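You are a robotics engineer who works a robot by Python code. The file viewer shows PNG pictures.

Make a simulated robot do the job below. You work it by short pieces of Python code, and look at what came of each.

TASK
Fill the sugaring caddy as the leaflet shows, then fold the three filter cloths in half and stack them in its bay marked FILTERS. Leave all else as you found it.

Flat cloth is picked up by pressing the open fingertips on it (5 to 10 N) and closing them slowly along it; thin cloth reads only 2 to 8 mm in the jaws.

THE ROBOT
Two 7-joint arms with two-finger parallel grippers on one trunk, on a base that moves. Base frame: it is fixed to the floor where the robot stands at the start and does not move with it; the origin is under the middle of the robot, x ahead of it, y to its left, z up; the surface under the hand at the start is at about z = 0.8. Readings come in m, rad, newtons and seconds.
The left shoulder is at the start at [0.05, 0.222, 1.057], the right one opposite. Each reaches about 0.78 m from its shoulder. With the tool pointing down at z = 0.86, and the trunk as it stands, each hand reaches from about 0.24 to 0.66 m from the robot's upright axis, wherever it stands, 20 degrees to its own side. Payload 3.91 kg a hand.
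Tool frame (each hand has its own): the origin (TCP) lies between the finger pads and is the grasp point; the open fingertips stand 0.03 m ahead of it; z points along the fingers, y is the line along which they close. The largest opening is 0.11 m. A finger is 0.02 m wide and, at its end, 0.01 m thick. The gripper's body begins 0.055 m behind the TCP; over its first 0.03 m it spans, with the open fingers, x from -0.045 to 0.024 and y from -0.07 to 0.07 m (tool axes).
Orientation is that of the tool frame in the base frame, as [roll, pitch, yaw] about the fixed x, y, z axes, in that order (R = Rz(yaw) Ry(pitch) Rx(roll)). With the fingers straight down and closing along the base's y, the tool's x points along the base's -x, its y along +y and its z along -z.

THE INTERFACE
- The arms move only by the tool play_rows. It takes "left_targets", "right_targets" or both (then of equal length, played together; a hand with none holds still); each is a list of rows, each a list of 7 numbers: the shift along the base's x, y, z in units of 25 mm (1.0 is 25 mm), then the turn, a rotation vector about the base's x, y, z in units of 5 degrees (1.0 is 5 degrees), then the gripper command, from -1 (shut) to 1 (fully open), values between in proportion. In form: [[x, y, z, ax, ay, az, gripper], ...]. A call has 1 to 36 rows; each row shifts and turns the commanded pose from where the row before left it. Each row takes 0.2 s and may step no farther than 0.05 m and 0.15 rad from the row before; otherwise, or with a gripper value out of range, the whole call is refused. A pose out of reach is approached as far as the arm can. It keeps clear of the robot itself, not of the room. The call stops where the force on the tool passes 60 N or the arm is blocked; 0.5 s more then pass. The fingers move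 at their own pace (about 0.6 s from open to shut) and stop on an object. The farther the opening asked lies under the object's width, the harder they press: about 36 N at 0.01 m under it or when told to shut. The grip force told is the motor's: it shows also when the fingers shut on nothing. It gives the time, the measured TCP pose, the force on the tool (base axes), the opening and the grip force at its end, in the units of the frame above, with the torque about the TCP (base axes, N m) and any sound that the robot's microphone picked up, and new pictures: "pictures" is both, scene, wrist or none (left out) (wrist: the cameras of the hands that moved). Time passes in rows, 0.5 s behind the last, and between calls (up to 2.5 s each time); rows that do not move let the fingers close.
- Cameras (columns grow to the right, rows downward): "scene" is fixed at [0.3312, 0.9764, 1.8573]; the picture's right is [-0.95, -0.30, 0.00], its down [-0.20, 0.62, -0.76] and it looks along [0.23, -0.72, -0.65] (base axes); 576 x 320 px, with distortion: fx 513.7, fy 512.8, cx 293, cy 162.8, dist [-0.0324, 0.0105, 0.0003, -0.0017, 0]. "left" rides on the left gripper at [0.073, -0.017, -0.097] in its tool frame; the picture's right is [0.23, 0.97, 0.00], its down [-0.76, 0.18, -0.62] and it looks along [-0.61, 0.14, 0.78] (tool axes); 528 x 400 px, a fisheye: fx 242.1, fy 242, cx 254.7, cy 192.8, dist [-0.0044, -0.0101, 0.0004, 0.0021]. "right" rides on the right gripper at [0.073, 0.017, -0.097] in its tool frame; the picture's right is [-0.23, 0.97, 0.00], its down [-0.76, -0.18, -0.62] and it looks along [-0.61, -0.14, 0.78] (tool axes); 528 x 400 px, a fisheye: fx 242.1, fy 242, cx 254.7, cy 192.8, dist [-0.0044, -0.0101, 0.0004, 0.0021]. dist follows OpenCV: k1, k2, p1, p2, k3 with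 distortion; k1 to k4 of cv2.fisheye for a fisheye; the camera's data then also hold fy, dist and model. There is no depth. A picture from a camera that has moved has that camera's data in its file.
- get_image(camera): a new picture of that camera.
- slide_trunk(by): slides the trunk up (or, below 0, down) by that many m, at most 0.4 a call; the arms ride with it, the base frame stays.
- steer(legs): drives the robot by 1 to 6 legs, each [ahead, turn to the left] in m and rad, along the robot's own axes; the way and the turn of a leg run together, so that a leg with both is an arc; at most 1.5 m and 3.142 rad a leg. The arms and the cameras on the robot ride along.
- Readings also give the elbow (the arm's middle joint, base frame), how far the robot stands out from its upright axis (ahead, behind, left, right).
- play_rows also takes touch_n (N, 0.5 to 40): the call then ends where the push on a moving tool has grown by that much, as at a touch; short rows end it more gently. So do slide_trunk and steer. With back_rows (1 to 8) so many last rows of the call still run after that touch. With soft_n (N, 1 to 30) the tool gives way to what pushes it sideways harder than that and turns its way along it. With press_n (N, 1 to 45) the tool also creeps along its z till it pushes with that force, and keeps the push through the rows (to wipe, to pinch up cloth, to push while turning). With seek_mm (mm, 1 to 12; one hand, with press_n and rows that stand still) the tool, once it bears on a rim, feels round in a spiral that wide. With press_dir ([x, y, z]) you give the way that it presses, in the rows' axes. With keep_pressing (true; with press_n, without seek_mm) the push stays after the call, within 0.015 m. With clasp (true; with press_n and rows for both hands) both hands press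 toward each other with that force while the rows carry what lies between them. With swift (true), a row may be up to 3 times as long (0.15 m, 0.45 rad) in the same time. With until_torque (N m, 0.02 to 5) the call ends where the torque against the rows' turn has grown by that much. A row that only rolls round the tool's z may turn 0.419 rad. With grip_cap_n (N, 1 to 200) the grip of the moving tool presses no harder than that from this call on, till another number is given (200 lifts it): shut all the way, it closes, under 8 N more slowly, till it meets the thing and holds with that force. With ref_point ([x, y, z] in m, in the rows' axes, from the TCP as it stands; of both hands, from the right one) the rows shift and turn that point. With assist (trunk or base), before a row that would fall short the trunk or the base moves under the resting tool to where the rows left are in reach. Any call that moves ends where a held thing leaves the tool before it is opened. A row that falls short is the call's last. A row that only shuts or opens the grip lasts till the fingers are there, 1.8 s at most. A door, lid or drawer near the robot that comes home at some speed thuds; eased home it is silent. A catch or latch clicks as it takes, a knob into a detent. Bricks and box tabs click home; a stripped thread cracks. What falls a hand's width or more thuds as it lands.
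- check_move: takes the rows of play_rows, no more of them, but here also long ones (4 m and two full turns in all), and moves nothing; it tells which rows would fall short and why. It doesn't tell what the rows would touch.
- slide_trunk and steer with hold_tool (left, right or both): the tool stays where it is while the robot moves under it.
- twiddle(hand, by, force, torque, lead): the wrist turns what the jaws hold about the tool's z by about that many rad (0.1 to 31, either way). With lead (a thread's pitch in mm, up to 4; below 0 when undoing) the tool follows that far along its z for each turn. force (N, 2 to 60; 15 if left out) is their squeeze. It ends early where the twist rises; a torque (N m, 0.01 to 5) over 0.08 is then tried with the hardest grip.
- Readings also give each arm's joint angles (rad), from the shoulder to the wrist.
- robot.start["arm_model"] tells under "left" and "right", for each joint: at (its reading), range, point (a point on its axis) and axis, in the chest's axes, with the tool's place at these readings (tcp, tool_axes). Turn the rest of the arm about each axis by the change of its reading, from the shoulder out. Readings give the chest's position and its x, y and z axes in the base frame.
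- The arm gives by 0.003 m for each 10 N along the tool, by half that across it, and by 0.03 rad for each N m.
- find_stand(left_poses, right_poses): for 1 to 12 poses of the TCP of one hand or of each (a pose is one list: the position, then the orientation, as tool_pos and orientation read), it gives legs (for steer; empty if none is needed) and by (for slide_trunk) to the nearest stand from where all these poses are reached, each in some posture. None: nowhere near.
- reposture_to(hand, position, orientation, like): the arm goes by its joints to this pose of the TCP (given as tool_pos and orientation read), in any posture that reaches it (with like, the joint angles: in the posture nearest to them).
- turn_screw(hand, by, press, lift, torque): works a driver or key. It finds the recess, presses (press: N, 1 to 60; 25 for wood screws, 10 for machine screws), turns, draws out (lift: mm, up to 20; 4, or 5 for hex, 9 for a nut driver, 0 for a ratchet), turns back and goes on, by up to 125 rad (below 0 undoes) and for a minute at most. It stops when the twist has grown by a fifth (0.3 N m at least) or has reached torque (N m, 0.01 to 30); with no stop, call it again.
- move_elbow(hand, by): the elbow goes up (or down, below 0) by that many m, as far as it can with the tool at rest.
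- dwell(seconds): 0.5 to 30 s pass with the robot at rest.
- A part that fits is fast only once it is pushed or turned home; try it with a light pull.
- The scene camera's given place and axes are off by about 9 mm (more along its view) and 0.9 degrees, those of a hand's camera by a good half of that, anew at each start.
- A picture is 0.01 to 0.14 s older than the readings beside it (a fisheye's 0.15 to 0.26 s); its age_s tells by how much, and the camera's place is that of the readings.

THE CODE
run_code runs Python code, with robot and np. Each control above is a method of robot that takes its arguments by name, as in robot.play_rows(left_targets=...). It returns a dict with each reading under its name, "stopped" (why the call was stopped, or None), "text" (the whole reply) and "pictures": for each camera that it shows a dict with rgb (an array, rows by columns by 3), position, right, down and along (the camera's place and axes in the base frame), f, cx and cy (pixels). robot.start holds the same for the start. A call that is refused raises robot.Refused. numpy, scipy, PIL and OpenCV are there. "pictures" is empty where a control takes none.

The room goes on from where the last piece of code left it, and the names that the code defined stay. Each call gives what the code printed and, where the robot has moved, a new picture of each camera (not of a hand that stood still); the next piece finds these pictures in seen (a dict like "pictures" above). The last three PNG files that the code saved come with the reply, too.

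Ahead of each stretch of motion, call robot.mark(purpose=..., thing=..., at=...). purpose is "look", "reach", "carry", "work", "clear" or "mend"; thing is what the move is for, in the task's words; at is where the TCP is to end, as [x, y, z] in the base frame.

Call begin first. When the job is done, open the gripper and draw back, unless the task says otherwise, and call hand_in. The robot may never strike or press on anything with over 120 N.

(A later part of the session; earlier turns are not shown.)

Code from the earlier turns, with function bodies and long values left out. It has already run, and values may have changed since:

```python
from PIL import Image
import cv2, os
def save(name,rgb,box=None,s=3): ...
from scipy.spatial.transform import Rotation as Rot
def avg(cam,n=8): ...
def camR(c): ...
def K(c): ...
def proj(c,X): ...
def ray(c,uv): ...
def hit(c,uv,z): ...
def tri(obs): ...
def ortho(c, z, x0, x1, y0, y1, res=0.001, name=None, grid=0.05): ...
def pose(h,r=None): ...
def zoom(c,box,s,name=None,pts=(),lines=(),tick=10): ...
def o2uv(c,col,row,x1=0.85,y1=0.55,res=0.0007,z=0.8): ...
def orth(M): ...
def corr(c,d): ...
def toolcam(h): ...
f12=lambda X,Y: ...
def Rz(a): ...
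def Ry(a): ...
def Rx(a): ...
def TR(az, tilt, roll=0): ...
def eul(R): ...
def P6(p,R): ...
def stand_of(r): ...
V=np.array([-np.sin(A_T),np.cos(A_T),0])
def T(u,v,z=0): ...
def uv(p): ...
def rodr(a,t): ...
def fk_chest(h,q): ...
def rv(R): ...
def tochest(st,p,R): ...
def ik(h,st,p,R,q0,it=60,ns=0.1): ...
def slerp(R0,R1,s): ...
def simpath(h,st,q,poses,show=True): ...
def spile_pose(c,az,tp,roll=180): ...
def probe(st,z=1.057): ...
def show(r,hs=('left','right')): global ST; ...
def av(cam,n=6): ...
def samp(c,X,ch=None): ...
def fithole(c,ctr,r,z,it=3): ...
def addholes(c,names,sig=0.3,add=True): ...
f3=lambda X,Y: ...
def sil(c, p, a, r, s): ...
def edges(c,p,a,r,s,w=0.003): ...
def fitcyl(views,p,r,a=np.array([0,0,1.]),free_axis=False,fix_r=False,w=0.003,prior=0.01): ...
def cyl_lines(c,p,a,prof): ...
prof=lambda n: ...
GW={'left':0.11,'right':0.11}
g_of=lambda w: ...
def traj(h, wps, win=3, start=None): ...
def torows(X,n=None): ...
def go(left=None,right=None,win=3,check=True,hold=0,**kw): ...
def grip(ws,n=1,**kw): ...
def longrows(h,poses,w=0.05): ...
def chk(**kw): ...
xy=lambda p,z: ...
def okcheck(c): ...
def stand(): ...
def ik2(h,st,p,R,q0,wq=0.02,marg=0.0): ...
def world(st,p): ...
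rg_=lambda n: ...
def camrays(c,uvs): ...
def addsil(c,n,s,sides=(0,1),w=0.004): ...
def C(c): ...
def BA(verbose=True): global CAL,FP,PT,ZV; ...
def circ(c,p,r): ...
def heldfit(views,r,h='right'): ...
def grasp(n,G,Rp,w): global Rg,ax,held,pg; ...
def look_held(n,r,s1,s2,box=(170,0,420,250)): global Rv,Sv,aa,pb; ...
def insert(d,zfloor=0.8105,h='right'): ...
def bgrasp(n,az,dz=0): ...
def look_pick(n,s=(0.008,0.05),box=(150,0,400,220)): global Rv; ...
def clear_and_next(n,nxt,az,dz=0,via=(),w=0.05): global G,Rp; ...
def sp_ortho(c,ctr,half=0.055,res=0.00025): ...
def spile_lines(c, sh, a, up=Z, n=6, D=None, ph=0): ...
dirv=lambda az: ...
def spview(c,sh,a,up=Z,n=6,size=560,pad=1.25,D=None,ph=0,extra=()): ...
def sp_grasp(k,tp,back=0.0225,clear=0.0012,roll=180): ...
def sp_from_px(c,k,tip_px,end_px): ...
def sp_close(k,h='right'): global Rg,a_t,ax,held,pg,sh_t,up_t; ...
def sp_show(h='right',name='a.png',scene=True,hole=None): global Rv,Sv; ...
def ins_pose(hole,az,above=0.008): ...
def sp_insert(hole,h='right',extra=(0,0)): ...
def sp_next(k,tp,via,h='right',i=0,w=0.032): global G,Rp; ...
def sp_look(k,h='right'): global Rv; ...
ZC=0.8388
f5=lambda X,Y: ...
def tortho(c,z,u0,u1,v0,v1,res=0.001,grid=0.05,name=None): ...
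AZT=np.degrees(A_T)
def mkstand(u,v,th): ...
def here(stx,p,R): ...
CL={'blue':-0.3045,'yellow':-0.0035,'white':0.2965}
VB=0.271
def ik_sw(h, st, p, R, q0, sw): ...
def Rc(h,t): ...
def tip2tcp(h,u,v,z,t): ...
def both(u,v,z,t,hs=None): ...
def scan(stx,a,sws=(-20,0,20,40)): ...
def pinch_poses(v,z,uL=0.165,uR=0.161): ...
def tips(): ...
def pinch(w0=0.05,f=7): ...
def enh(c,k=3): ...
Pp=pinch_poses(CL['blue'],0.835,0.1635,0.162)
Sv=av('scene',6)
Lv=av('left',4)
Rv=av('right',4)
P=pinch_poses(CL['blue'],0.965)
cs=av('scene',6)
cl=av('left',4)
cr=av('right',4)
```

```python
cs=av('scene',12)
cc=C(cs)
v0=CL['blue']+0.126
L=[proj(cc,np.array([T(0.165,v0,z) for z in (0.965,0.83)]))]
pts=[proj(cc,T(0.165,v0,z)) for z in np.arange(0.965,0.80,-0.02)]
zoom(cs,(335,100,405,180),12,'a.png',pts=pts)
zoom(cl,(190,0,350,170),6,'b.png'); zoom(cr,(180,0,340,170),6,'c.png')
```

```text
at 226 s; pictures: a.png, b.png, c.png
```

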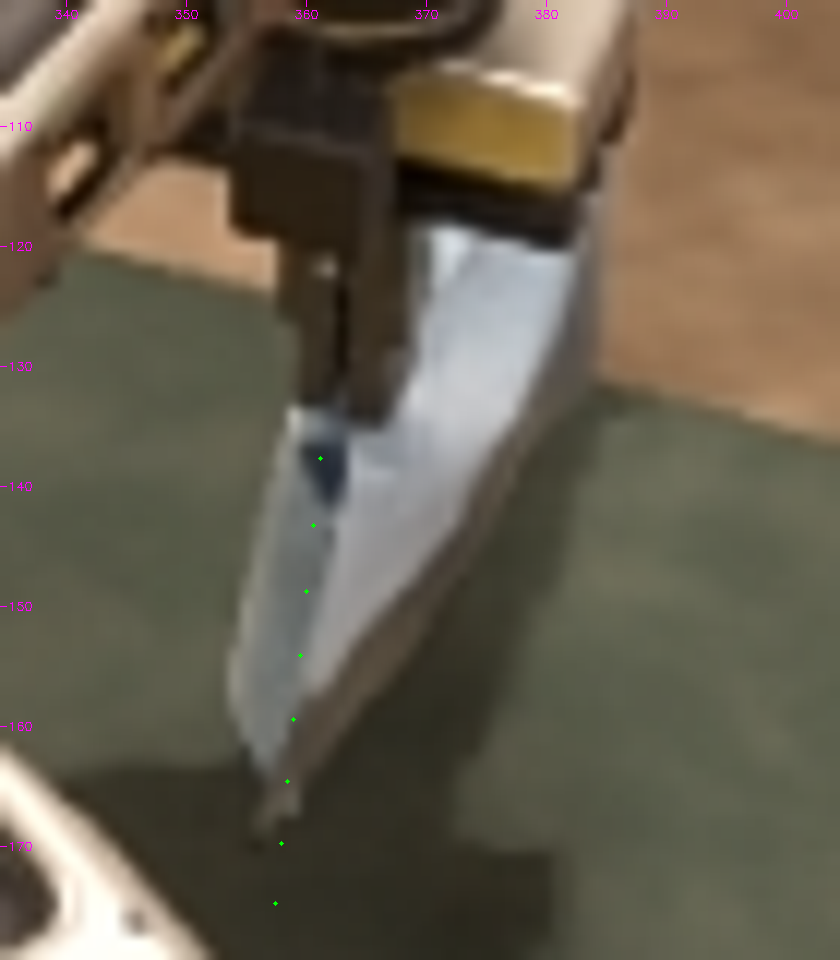

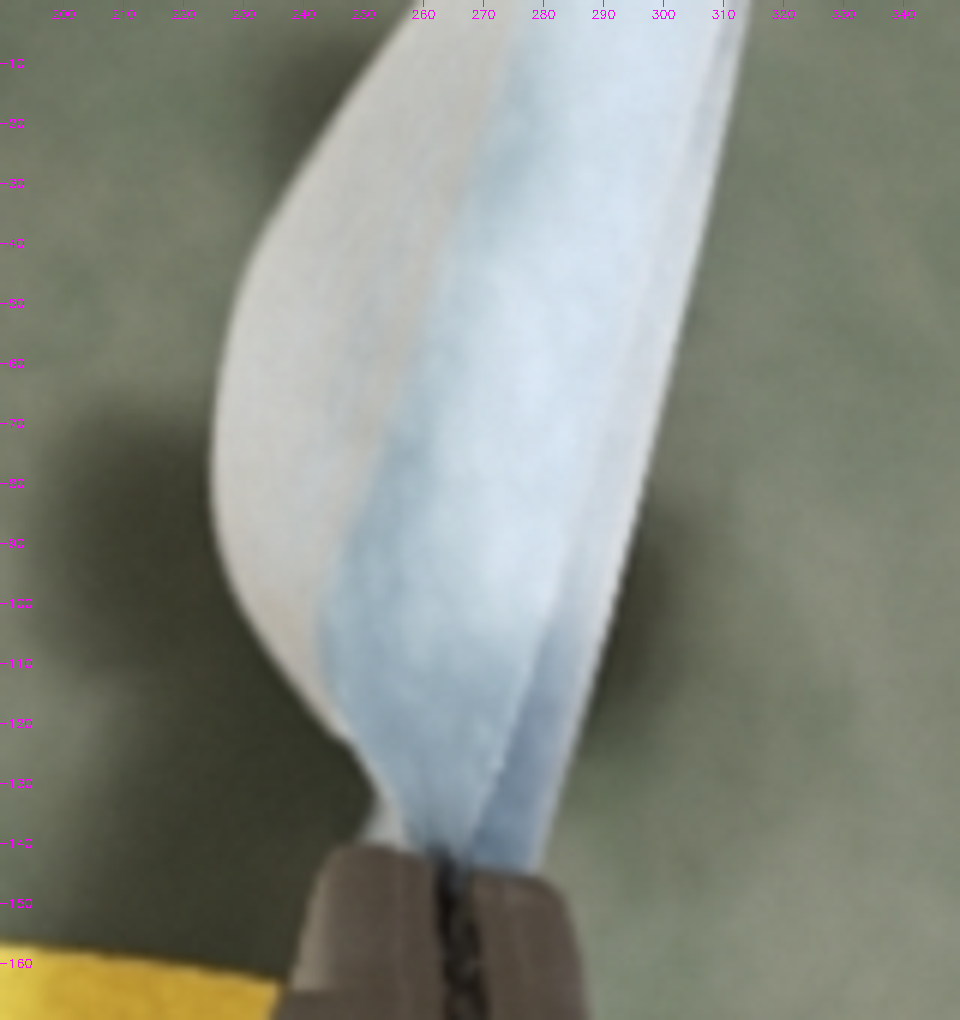

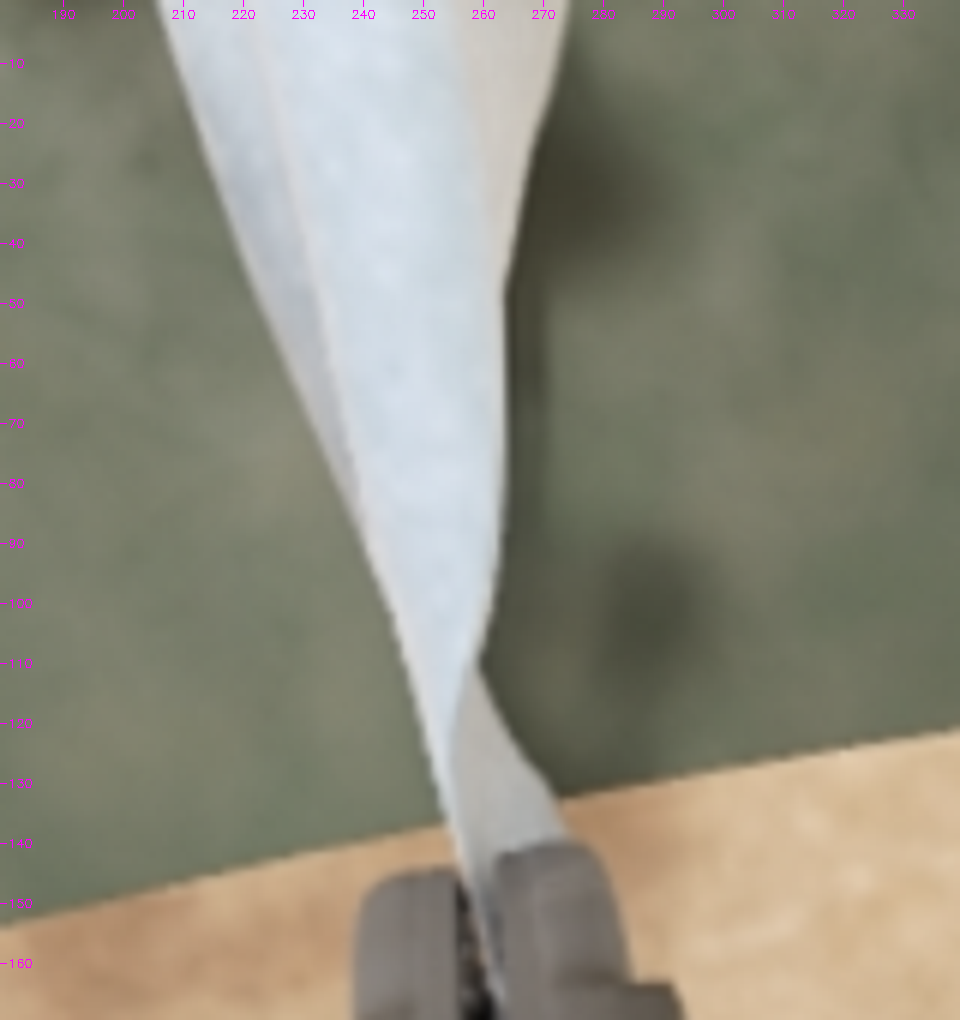

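```python
Pb=both(0.36,VB,0.98,25)
robot.mark(purpose='carry',thing='blue filter cloth to the FILTERS bay',at=list(map(float,Pb['left'][0])))
r=show(robot.steer(legs=[[0,np.radians(29.0)]]))
tips(); s=stand(); print(s, uv(np.array([s[0],s[1],0])), s[2]-AZT)
```

```text
t 228.3 stopped: None | base [0.1925, 0.1305, 0.022] chest [0.1908, 0.1309, 1.0586]
left [0.5984, 0.0105, 0.9947] [179.7 -10.1 -67.5] F [1.0, -2.0, 0.9] M [-0.11, -0.03, 0.04] w 0.0021 gf 17.0 q [1.763, -0.084, -1.382, 1.328, -1.461, 1.609, 0.239] elb [0.525, 0.317, 1.119]
right [0.6721, -0.1844, 0.9936] [-179.9   -5.4  112.3] F [-1.7, 3.9, -0.8] M [-0.1, 0.1, -0.12] w 0.0022 gf 36.3 q [1.719, 0.969, -1.374, 1.456, -1.424, 1.885, -1.403] elb [0.433, -0.32, 1.09]
left tip uvz [ 0.2553 -0.005 ] 0.9652
right tip uvz [ 0.3497 -0.1816] 0.9637
(0.1908, 0.1309, np.float64(1.3294223579934914), 1.0586) [-0.16694177  0.06621183] 8.779422357993493
at 228 s; pictures: scene, right, left
```

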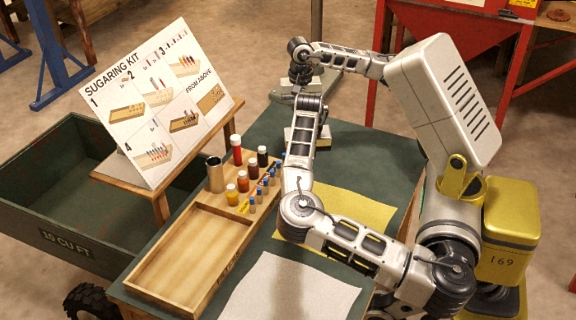

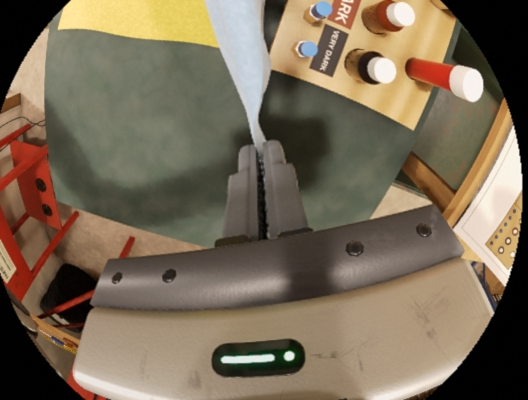

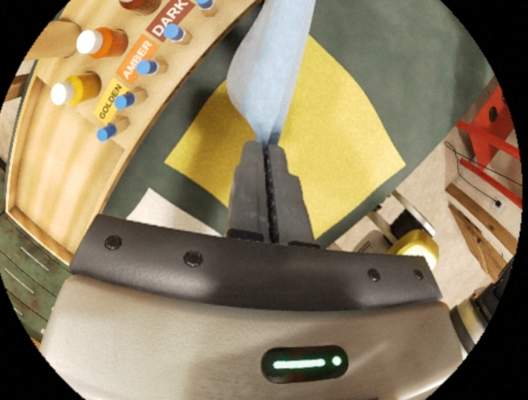

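```python
def pairpose(x):
    u,v,z,t,yaw=x[:5]; c=T(u,v,z); Q=Rz(yaw); out={}
    for h,(p,R) in both(u,v,z,t).items(): out[h]=(c+Q@(p-c),Q@R)
    return out
def pairnow():
    tp={h:pose(h)[0]+0.03*pose(h)[1][:,2] for h in('left','right')}
    c=(tp['left']+tp['right'])/2; d=uv(tp['left'])-uv(tp['right'])
    return uv(c),c[2],np.degrees(np.arctan2(-d[0],d[1])),np.linalg.norm(d)
print(pairnow())
```

```text
(array([ 0.30252235, -0.09327824]), np.float64(0.9644481920400104), np.float64(28.128775415697138), np.float64(0.20030035777056035))
at 228 s; pictures: none, as the robot has not moved
```

```python
def pairrows(x0,wps,win=3):
    N=20; Xs=[np.array(x0,float)[None]]; a=np.array(x0,float)
    for wp in wps:
        b=np.array(wp[:5],float); sp=wp[5]
        Tn=max((np.linalg.norm(b[:3]-a[:3])+0.1*abs(np.radians(b[4]-a[4]))*0.5)/sp,np.radians(np.hypot(b[3]-a[3],b[4]-a[4]))/0.11,0.3)
        n=int(np.ceil(Tn*N)); Xs.append(a+np.outer(np.arange(1,n+1)/n,b-a)); a=b
    X=np.vstack(Xs); k=int(win*N); X=np.vstack([np.repeat(X[:1],k-1,0),X,np.repeat(X[-1:],k-1,0)])
    cs=np.cumsum(np.vstack([np.zeros((1,5)),X]),0); X=(cs[k:]-cs[:-k])/k
    n=int(np.ceil((len(X)-1)/N)); idx=np.linspace(0,len(X)-1,n+1); Y=np.stack([np.interp(idx,np.arange(len(X)),X[:,j]) for j in range(5)],1)
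    PP=[pairpose(y) for y in Y]; rows={}
    for h in('left','right'):
        p,R=pose(h); dp=p-PP[0][h][0]; dr=rv(R@PP[0][h][1].T); print(h,'resid mm',(dp*1000).round(1),np.degrees(dr).round(1))
        S=[(P[h][0]+dp*(1-i/n),Rot.from_rotvec(dr*(1-i/n)).as_matrix()@P[h][1]) for i,P in enumerate(PP)]
        rows[h+'_targets']=[list(map(float,np.r_[(S[i+1][0]-S[i][0])/0.025,rv(S[i+1][1]@S[i][1].T)/np.radians(5),g_of(GW[h])])) for i in range(n)]
    return rows,Y
def playpair(rows,**kw):
    c=robot.check_move(**rows)
    if not okcheck(c): print(c['text']); raise RuntimeError('check')
    r=show(robot.play_rows(**rows,**kw)); tips(); return r
c,z,yaw,d=pairnow()
rows,Y=pairrows([c[0],c[1],z,0,29.5],[(0.268,0.0,0.98,3,14,0.03),(0.265,0.16,0.985,10,2,0.035),(0.31,VB,0.985,20,0,0.035),(0.47,VB,0.98,34,0,0.03),(0.532,VB,0.962,37,0,0.018)],win=3)
print(Y.round(3)); print(len(Y))
print(robot.check_move(**rows)['text'])
```

```text
left resid mm [2.3 1.1 0.7] [-0.2  0.3  0.4]
right resid mm [-2.  -1.2 -0.7] [0.3 0.2 0.3]
[[ 3.0300e-01 -9.3000e-02  9.6400e-01  0.0000e+00  2.9500e+01]
 [ 3.0100e-01 -8.9000e-02  9.6500e-01  1.2800e-01  2.8841e+01]
 [ 2.9700e-01 -7.8000e-02  9.6700e-01  4.9700e-01  2.6930e+01]
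 [ 2.9000e-01 -5.9000e-02  9.7000e-01  1.1100e+00  2.3767e+01]
 [ 2.8100e-01 -3.5000e-02  9.7400e-01  1.8620e+00  1.9882e+01]
 [ 2.7400e-01 -1.1000e-02  9.7700e-01  2.7240e+00  1.6258e+01]
 [ 2.6900e-01  1.7000e-02  9.8000e-01  3.7870e+00  1.3125e+01]
 [ 2.6700e-01  4.7000e-02  9.8100e-01  5.0530e+00  1.0482e+01]
 [ 2.6700e-01  7.8000e-02  9.8200e-01  6.4330e+00  8.1150e+00]
 [ 2.6600e-01  1.1000e-01  9.8300e-01  7.8130e+00  5.7490e+00]
 [ 2.6700e-01  1.4100e-01  9.8400e-01  9.4010e+00  3.6570e+00]
 [ 2.7300e-01  1.7300e-01  9.8500e-01  1.1433e+01  2.1490e+00]
 [ 2.8300e-01  2.0300e-01  9.8500e-01  1.3910e+01  1.2240e+00]
 [ 2.9500e-01  2.3300e-01  9.8500e-01  1.6661e+01  6.7700e-01]
 [ 3.1200e-01  2.5600e-01  9.8500e-01  1.9358e+01  2.7600e-01]
 [ 3.3400e-01  2.6800e-01  9.8400e-01  2.1980e+01  5.1000e-02]
 [ 3.6200e-01  2.7100e-01  9.8300e-01  2.4530e+01  0.0000e+00]
 [ 3.9100e-01  2.7100e-01  9.8200e-01  2.7058e+01  0.0000e+00]
 [ 4.2000e-01  2.7100e-01  9.8200e-01  2.9585e+01  0.0000e+00]
 [ 4.4700e-01  2.7100e-01  9.8000e-01  3.1933e+01  0.0000e+00]
 [ 4.7100e-01  2.7100e-01  9.7800e-01  3.3736e+01  0.0000e+00]
 [ 4.9100e-01  2.7100e-01  9.7400e-01  3.4984e+01  0.0000e+00]
 [ 5.0700e-01  2.7100e-01  9.6900e-01  3.5813e+01  0.0000e+00]
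 [ 5.2100e-01  2.7100e-01  9.6500e-01  3.6468e+01  0.0000e+00]
 [ 5.2900e-01  2.7100e-01  9.6300e-01  3.6864e+01  0.0000e+00]
 [ 5.3200e-01  2.7100e-01  9.6200e-01  3.7000e+01  0.0000e+00]]
26
every row is in reach
at 230 s; pictures: scene
```

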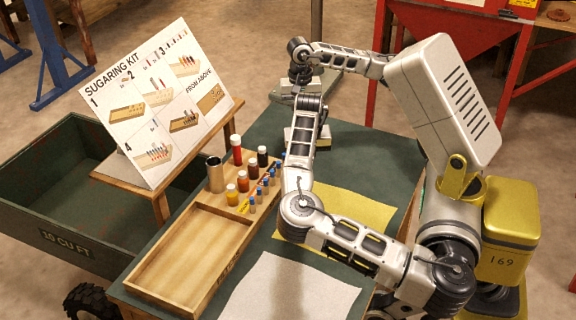

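```python
robot.mark(purpose='carry',thing='blue filter cloth to the FILTERS bay',at=list(map(float,both(0.532,VB,0.962,37)['left'][0])))
r=playpair(rows,grip_cap_n=200)
cs=av('scene',8); cl=av('left',4); cr=av('right',4)
zoom(cs,(90,130,330,320),5,'a.png')
Image.fromarray(np.hstack([np.clip(cl['rgb'],0,255),np.clip(cr['rgb'],0,255)]).astype(np.uint8)).resize((1584,600)).save('b.png')
```

```text
t 235.6 stopped: None | base [0.1926, 0.1306, 0.024] chest [0.1908, 0.131, 1.0589]
left [0.9065, 0.3499, 0.9858] [-142.7   -8.2 -103.8] F [0.8, -0.1, 1.8] M [-0.22, 0.18, -0.05] w 0.0022 gf 17.5 q [1.6, 0.332, -1.208, 0.604, -1.726, 1.152, -1.559] elb [0.521, 0.441, 1.075]
right [0.8798, 0.1445, 0.9857] [143.2  -4.   85.8] F [-3.1, 1.4, 0.4] M [-0.14, -0.09, 0.2] w 0.0022 gf 36.4 q [1.719, -0.122, -1.573, 0.552, -1.897, 1.19, -0.714] elb [0.534, -0.027, 1.102]
>> ["left joints allow a turn about the tool's z of: [1.396, -4.538]", "right joints allow a turn about the tool's z of: [3.665, -2.269]"]
left tip uvz [0.532  0.3708] 0.9622
right tip uvz [0.5323 0.1717] 0.9617
at 237 s; pictures: scene, right, left, a.png, b.png
```

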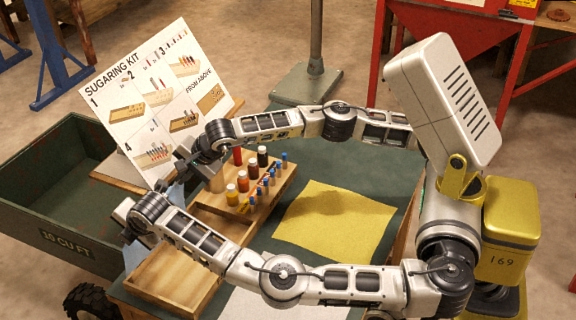

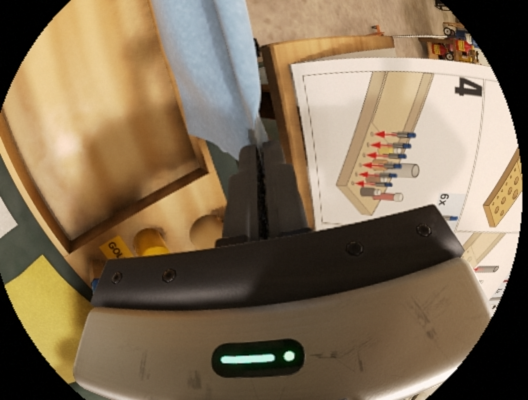

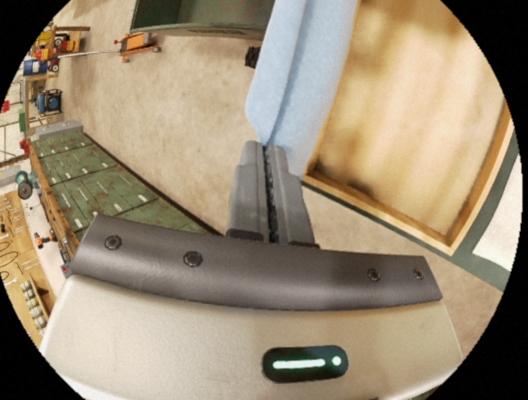

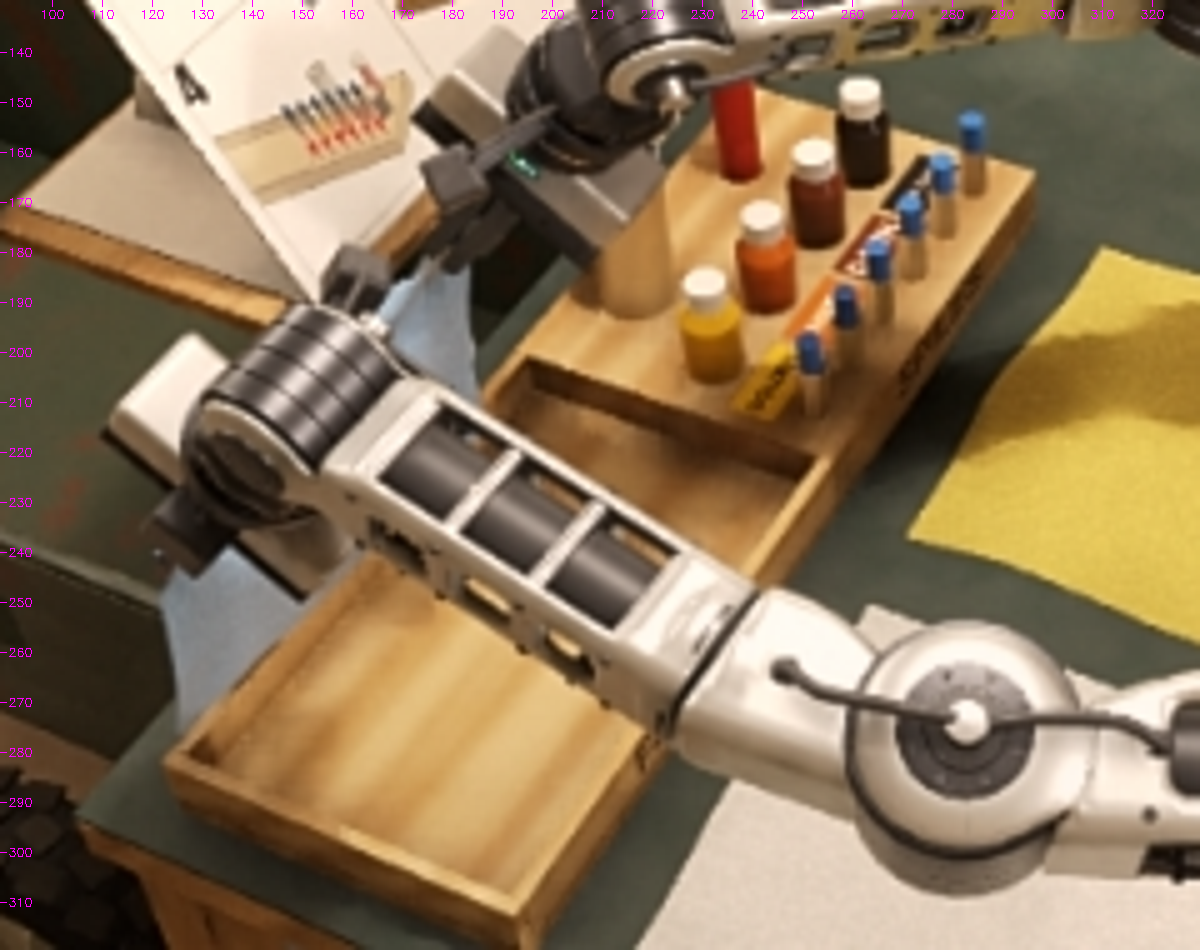

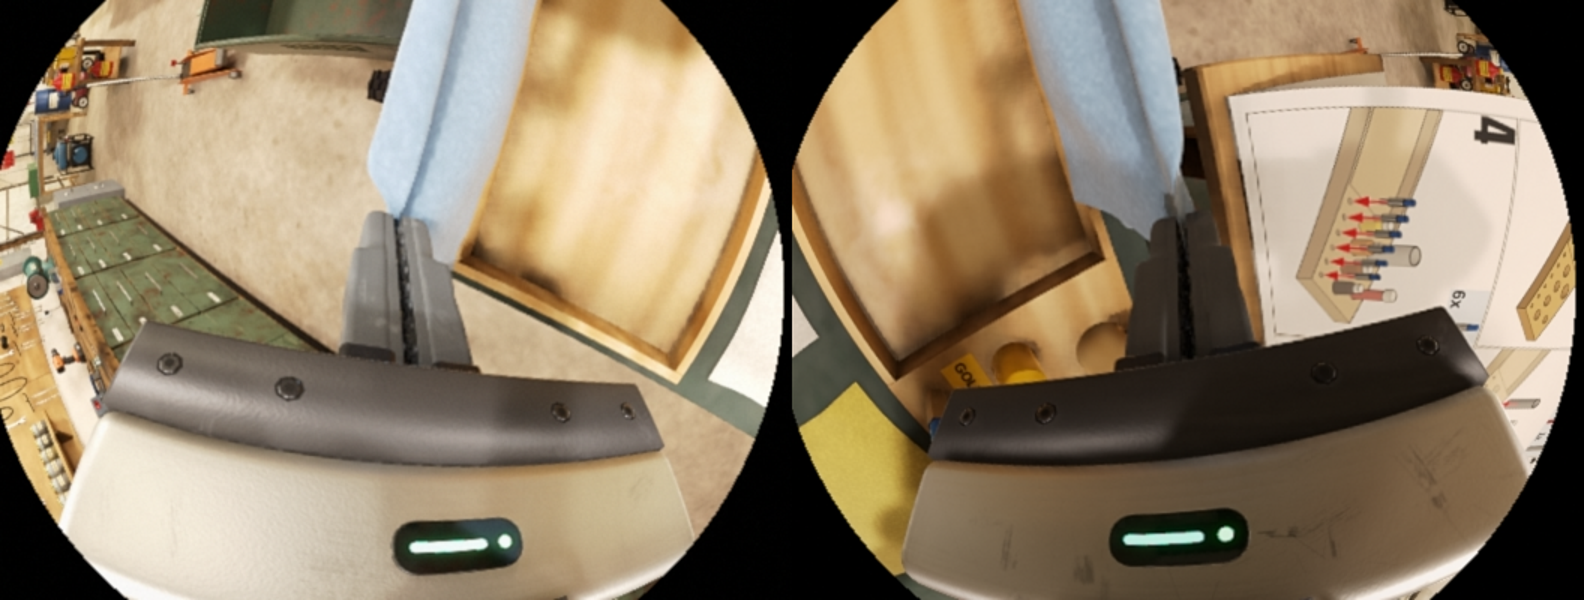

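```python
def ln(c,a,b,n=20): return proj(C(c),np.linspace(T(*a),T(*b),n))
def rim(c): return [ln(c,(0.537,0.122,ZC),(0.537,0.417,ZC)),ln(c,(0.549,0.122,ZC),(0.549,0.429,ZC))]
A=zoom(cs,(105,225,175,295),12,None,lines=rim(cs)); B=zoom(cs,(105,225,175,295),12,None)
Image.fromarray(np.hstack([A,B])).save('a.png')
A=zoom(cl,(230,0,380,200),5,None,lines=rim(cl)); B=zoom(cl,(230,0,380,200),5,None)
Image.fromarray(np.hstack([A,B])).save('b.png')
A=zoom(cr,(130,0,280,200),5,None,lines=rim(cr)); B=zoom(cr,(130,0,280,200),5,None)
Image.fromarray(np.hstack([A,B])).save('c.png')
for c in (cs,cl,cr): 
    p=np.array(C(c)['position']); print(uv(p),p[2])
```

```text
[-0.13786885  0.91650161] 1.8525740188644115
[0.4653366  0.32371632] 1.085427414966995
[0.46036121 0.23257295] 1.07705377228444
at 237 s; pictures: a.png, b.png, c.png
```

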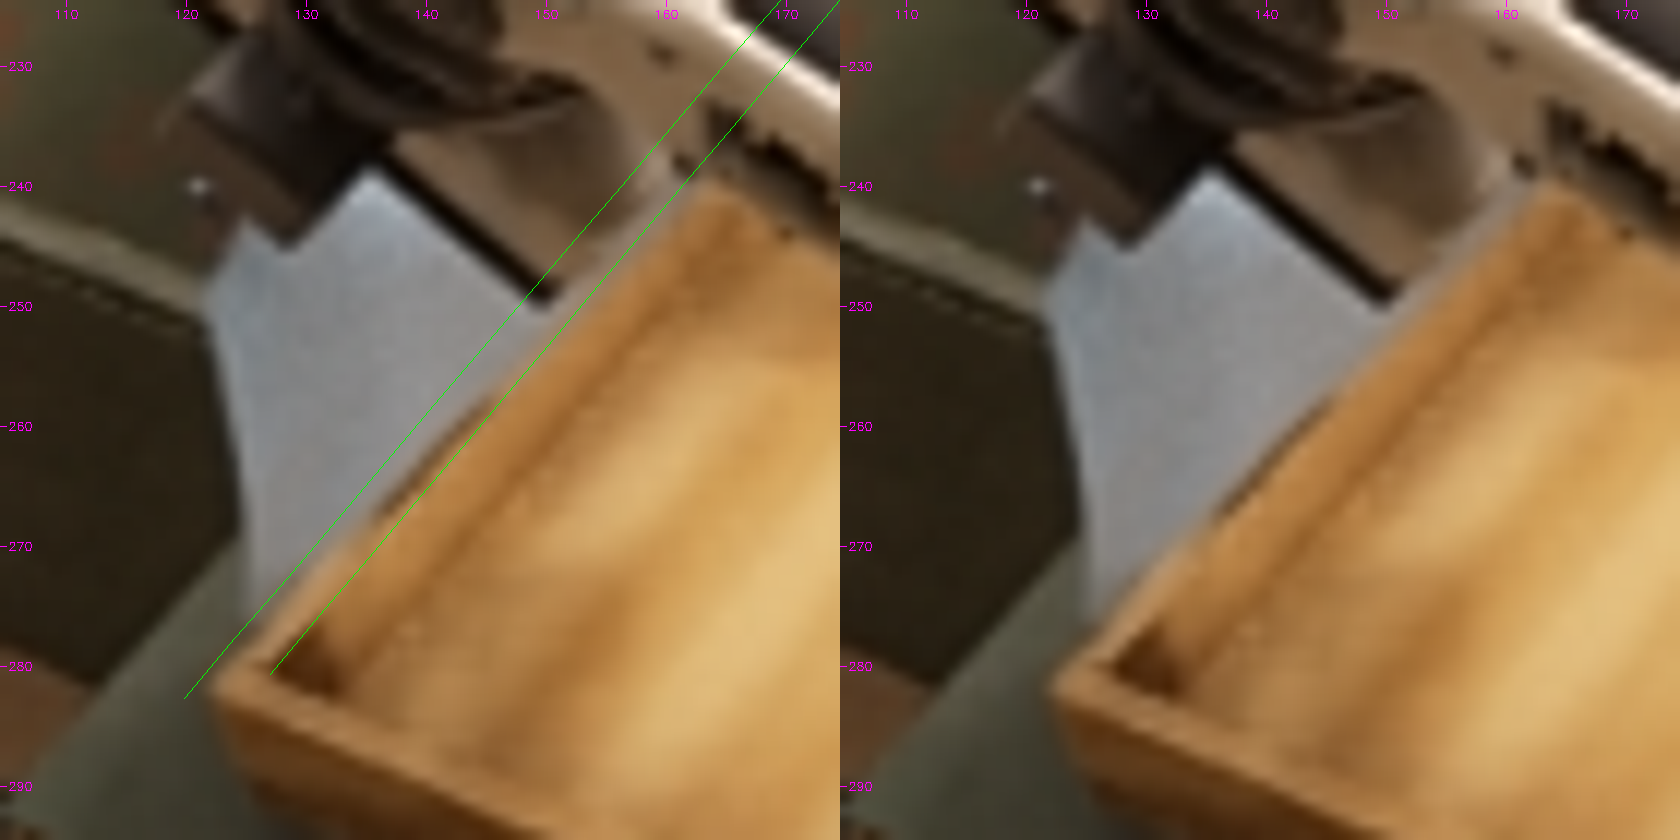

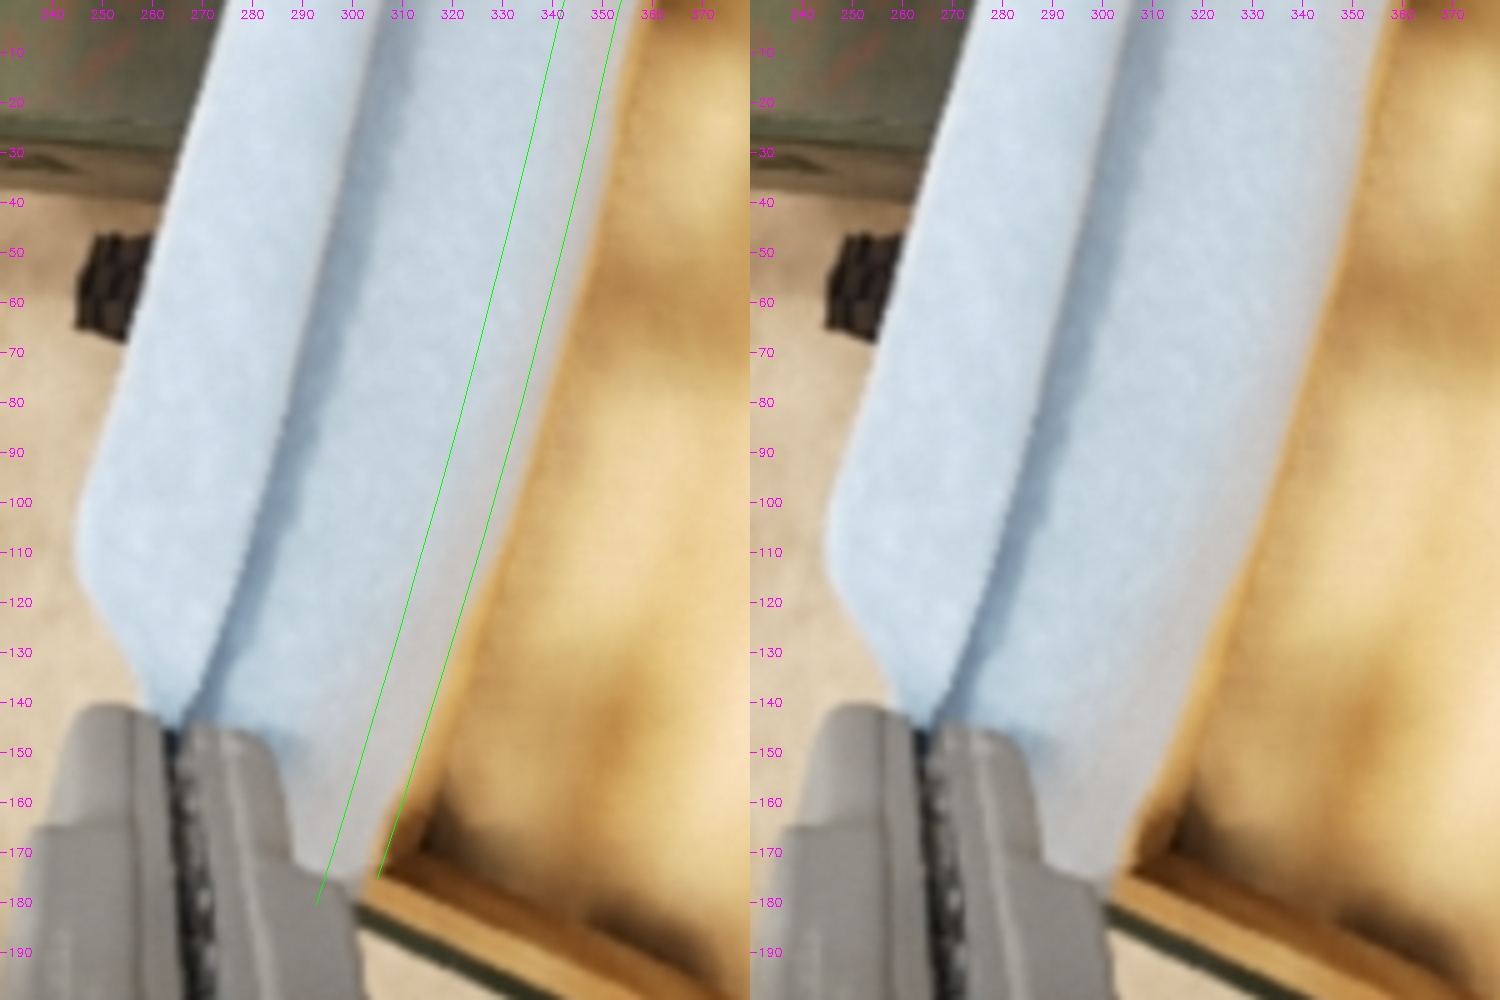

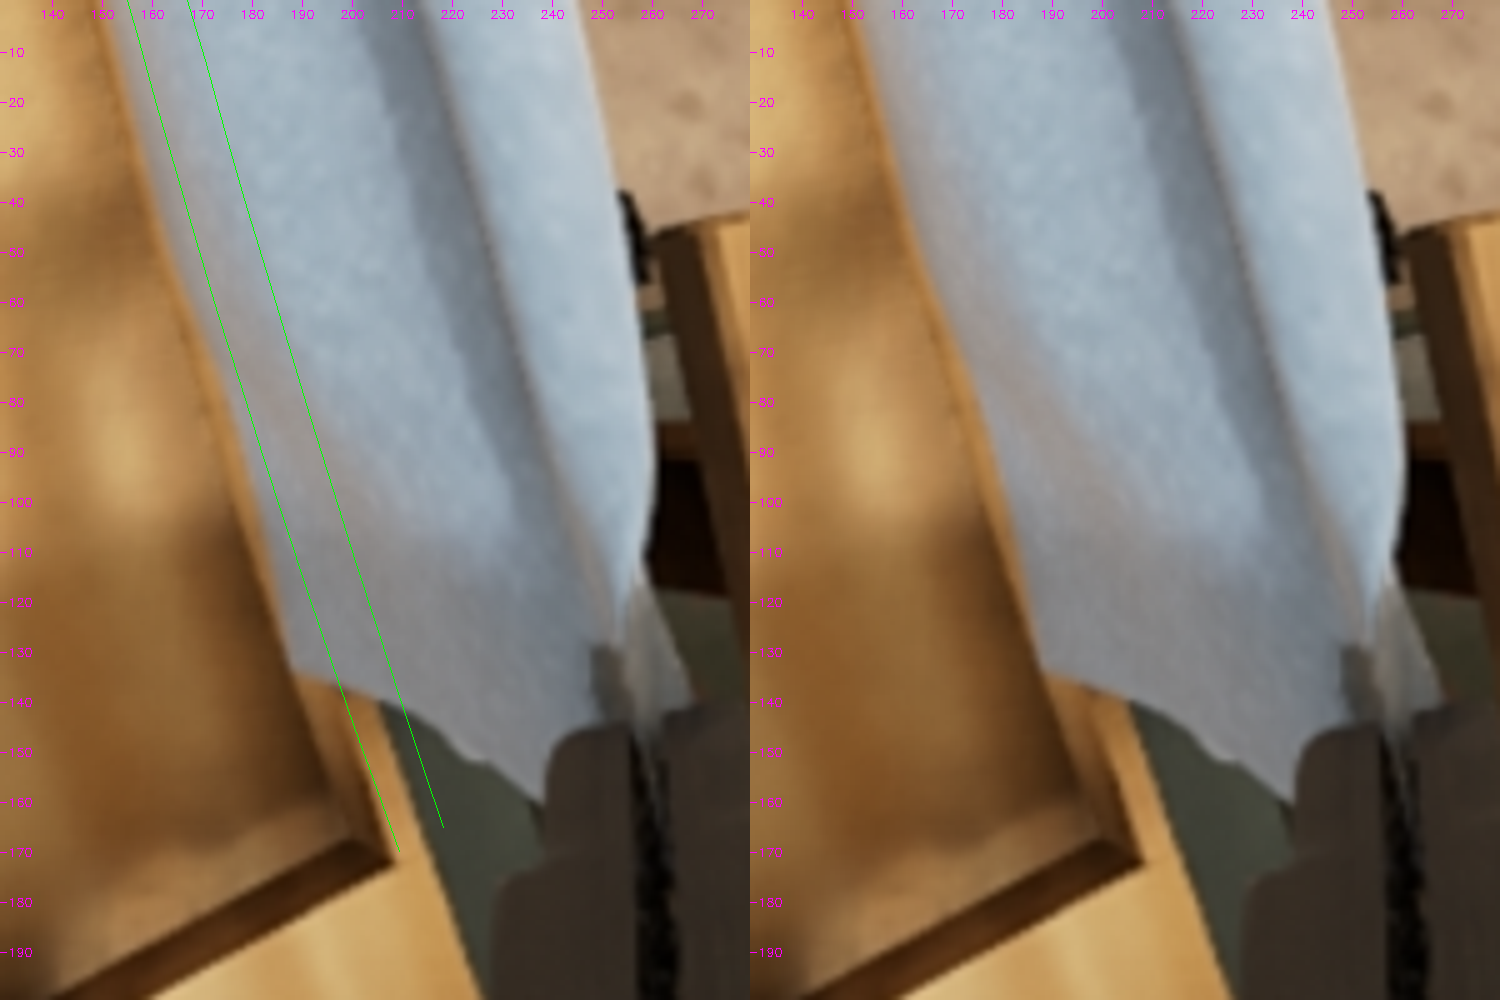

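```python
for z in (0.835,0.845,0.855):
    print(z,'R corner',uv(hit(C(cr),(187.5,134),z)).round(3),'L corner',uv(hit(C(cl),(301.5,177),z)).round(3),'scene L',uv(hit(C(cs),(125.3,277),z)).round(3))
print('rim inner corner R',uv(hit(C(cr),(208.5,172.5),ZC)).round(3),'L',uv(hit(C(cl),(305,174.5),ZC)).round(3),'scene',uv(hit(C(cs),(126,280.3),ZC)).round(3))
A=tortho(cl,ZC,0.32,0.58,0.26,0.46,0.0004,0.02); B=tortho(cr,ZC,0.32,0.58,0.06,0.26,0.0004,0.02)
Image.fromarray(np.hstack([A,B])).save('a.png')
```

```text
0.835 R corner [0.529 0.169] L corner [0.541 0.422] scene L [0.55  0.408]
0.845 R corner [0.526 0.172] L corner [0.538 0.418] scene L [0.543 0.413]
0.855 R corner [0.523 0.174] L corner [0.535 0.414] scene L [0.537 0.418]
rim inner corner R [0.535 0.119] L [0.537 0.416] scene [0.54  0.417]
at 237 s; pictures: a.png
```

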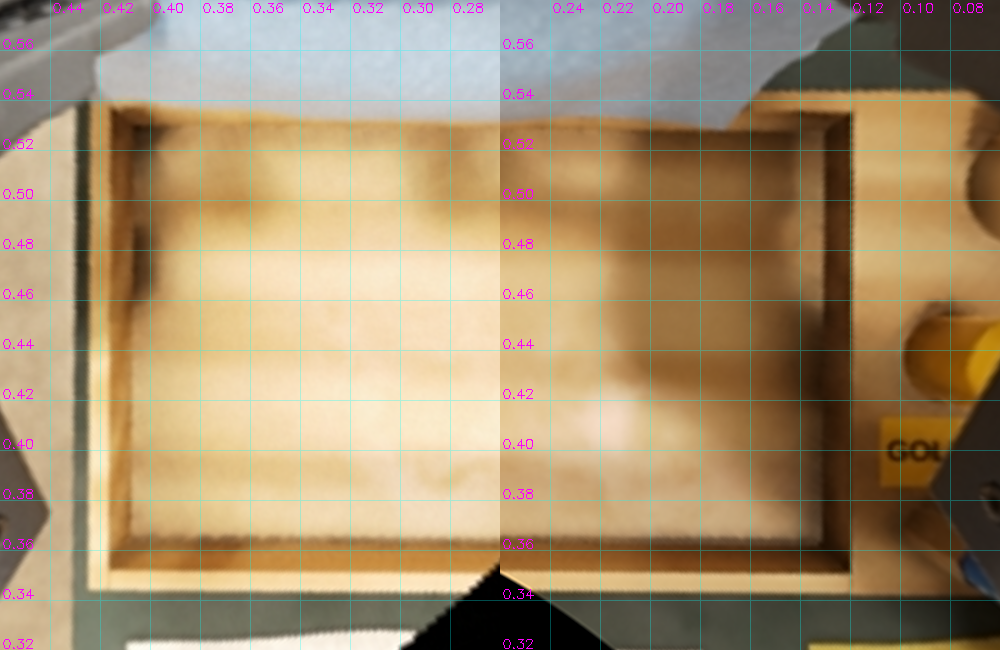

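```python
def vortho(c,u,v0,v1,z0,z1,res=0.0005,grid=0.02):
    cc=C(c); vs=v1-np.arange(int(round((v1-v0)/res)))*res; zs=z1-np.arange(int(round((z1-z0)/res)))*res
    ZZ,VV=np.meshgrid(zs,vs,indexing='ij'); X=T(u,0,0)+VV[...,None]*V+ZZ[...,None]*np.array([0,0,1.]); q=proj(cc,X).astype(np.float32)
    im=np.clip(cv2.remap(np.asarray(c['rgb'],np.float32),q[...,0],q[...,1],cv2.INTER_CUBIC),0,255).astype(np.uint8).copy(); ov=im.copy()
    for x in np.arange(np.ceil(z0/grid-1e-6)*grid,z1,grid):
        r=int(round((z1-x)/res)); cv2.line(ov,(0,r),(im.shape[1],r),(0,255,255),1); [cv2.putText(m,'%.2f'%x,(2,r-2),0,0.4,(255,0,255),1) for m in(im,ov)]
    for y in np.arange(np.ceil(v0/grid-1e-6)*grid,v1,grid):
        r=int(round((v1-y)/res)); cv2.line(ov,(r,0),(r,im.shape[0]),(0,255,255),1); [cv2.putText(m,'%.2f'%y,(r+2,12),0,0.4,(255,0,255),1) for m in(im,ov)]
    return cv2.addWeighted(im,0.75,ov,0.25,0)
Image.fromarray(np.vstack([vortho(c,0.536,0.09,0.47,0.80,1.0,0.0004) for c in (cs,cl,cr)])).save('a.png')
```

```text
at 237 s; pictures: a.png
```

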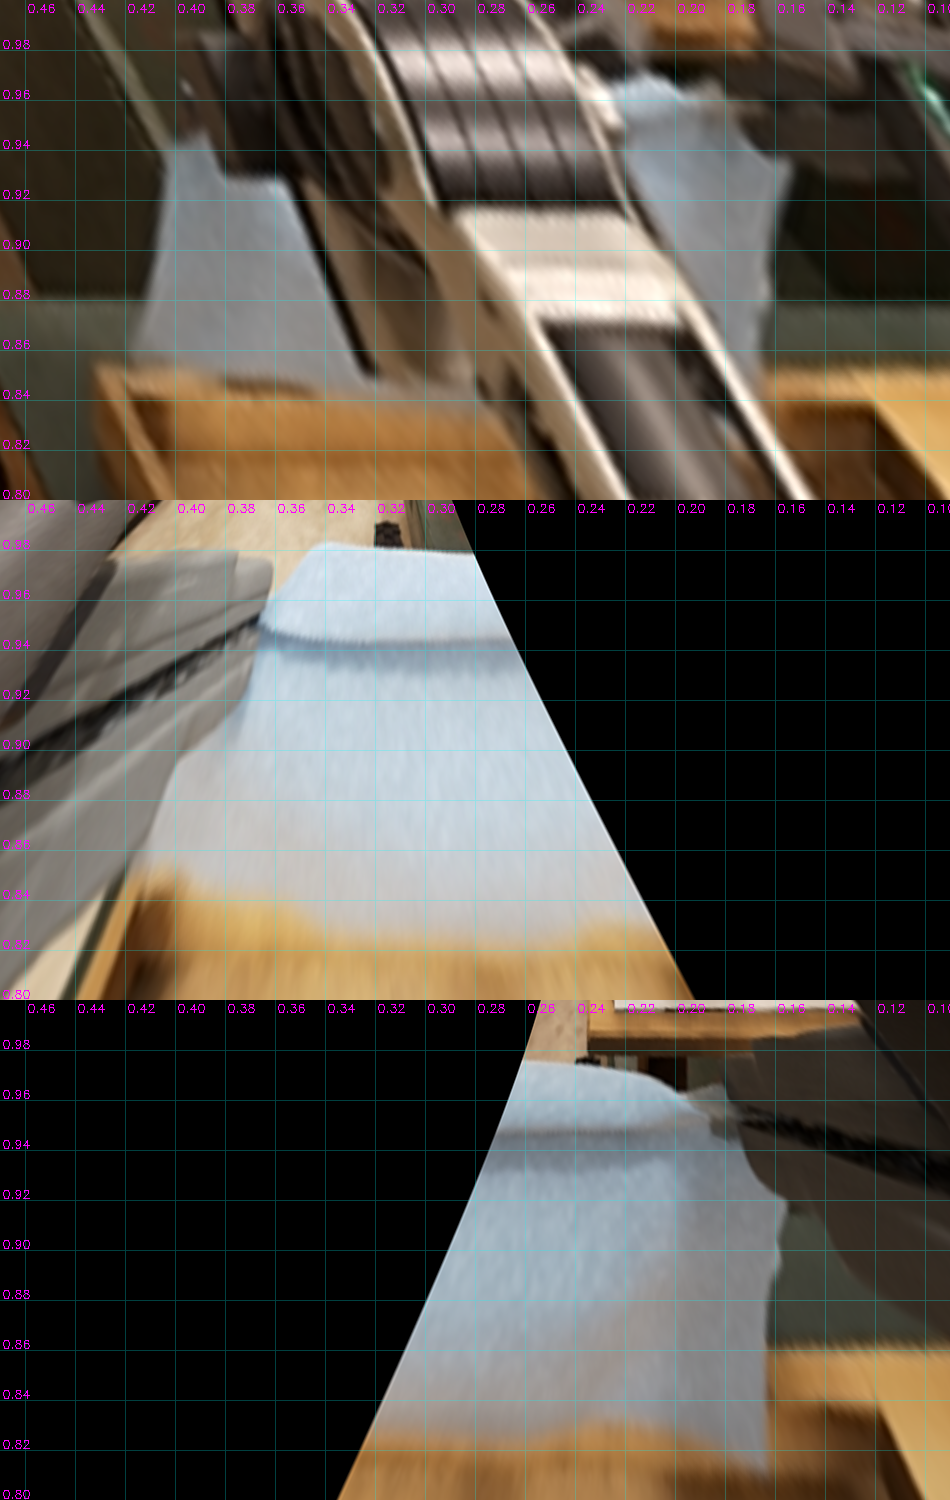

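```python
VL=0.264
rows,Y=pairrows([0.532,VB,0.962,37,0],[(0.517,VL+0.002,0.956,37,0,0.012),(0.503,VL,0.934,37,0,0.013),(0.42,VL,0.845,32,0,0.016),(0.392,VL,0.828,28,0,0.012)],win=2)
print(np.round(Y,3).tolist())
robot.mark(purpose='carry',thing='blue filter cloth: lay it folded in the FILTERS bay',at=list(map(float,both(0.392,VL,0.828,28)['left'][0])))
r=playpair(rows)
cs=av('scene',8); cl=av('left',4); cr=av('right',4)
zoom(cs,(90,130,330,320),5,'a.png')
Image.fromarray(np.hstack([np.clip(cl['rgb'],0,255),np.clip(cr['rgb'],0,255)]).astype(np.uint8)).resize((1584,600)).save('b.png')
A=tortho(cl,0.815,0.32,0.58,0.26,0.46,0.0004,0.02); B=tortho(cr,0.815,0.32,0.58,0.06,0.26,0.0004,0.02); S=tortho(cs,0.815,0.32,0.58,0.06,0.46,0.0004,0.02)
Image.fromarray(np.vstack([np.hstack([A,B]),S])).save('c.png')
```

```text
left resid mm [ 0.1 -0.1  0.2] [-0.2  0.2 -0.3]
right resid mm [ 0.5  0.6 -0.2] [0.  0.3 0.2]
[[0.532, 0.271, 0.962, 37.0, 0.0], [0.529, 0.27, 0.961, 37.0, 0.0], [0.522, 0.268, 0.957, 37.0, 0.0], [0.513, 0.266, 0.95, 37.0, 0.0], [0.506, 0.265, 0.939, 36.961, 0.0], [0.498, 0.264, 0.928, 36.643, 0.0], [0.487, 0.264, 0.917, 36.04, 0.0], [0.476, 0.264, 0.905, 35.393, 0.0], [0.466, 0.264, 0.894, 34.745, 0.0], [0.455, 0.264, 0.882, 34.098, 0.0], [0.444, 0.264, 0.871, 33.45, 0.0], [0.433, 0.264, 0.859, 32.803, 0.0], [0.423, 0.264, 0.849, 32.039, 0.0], [0.412, 0.264, 0.84, 30.892, 0.0], [0.402, 0.264, 0.834, 29.464, 0.0], [0.395, 0.264, 0.83, 28.375, 0.0], [0.392, 0.264, 0.828, 28.0, 0.0]]
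t 240.2 stopped: None | base [0.1926, 0.1306, 0.024] chest [0.1907, 0.1311, 1.0586]
left [0.7696, 0.3609, 0.8541] [-151.4   -8.5 -102.2] F [1.1, -0.2, 0.6] M [-0.17, 0.06, -0.06] w 0.0022 gf 17.1 q [1.326, 0.812, -1.339, 1.504, -1.834, 1.101, -1.079] elb [0.444, 0.562, 1.01]
right [0.7426, 0.1549, 0.8551] [151.3  -4.3  84.9] F [-0.6, 1.1, 0.0] M [0.2, -0.09, 0.23] w 0.0022 gf 36.0 q [1.574, 0.175, -1.702, 1.408, -2.037, 1.286, -0.103] elb [0.543, -0.115, 1.057]
>> ["left joints allow a turn about the tool's z of: [1.92, -4.189]", "right joints allow a turn about the tool's z of: [3.491, -2.967]"]
left tip uvz [0.3911 0.3643] 0.8281
right tip uvz [0.3914 0.1641] 0.8289
at 240 s; pictures: scene, right, left, a.png, b.png, c.png
```

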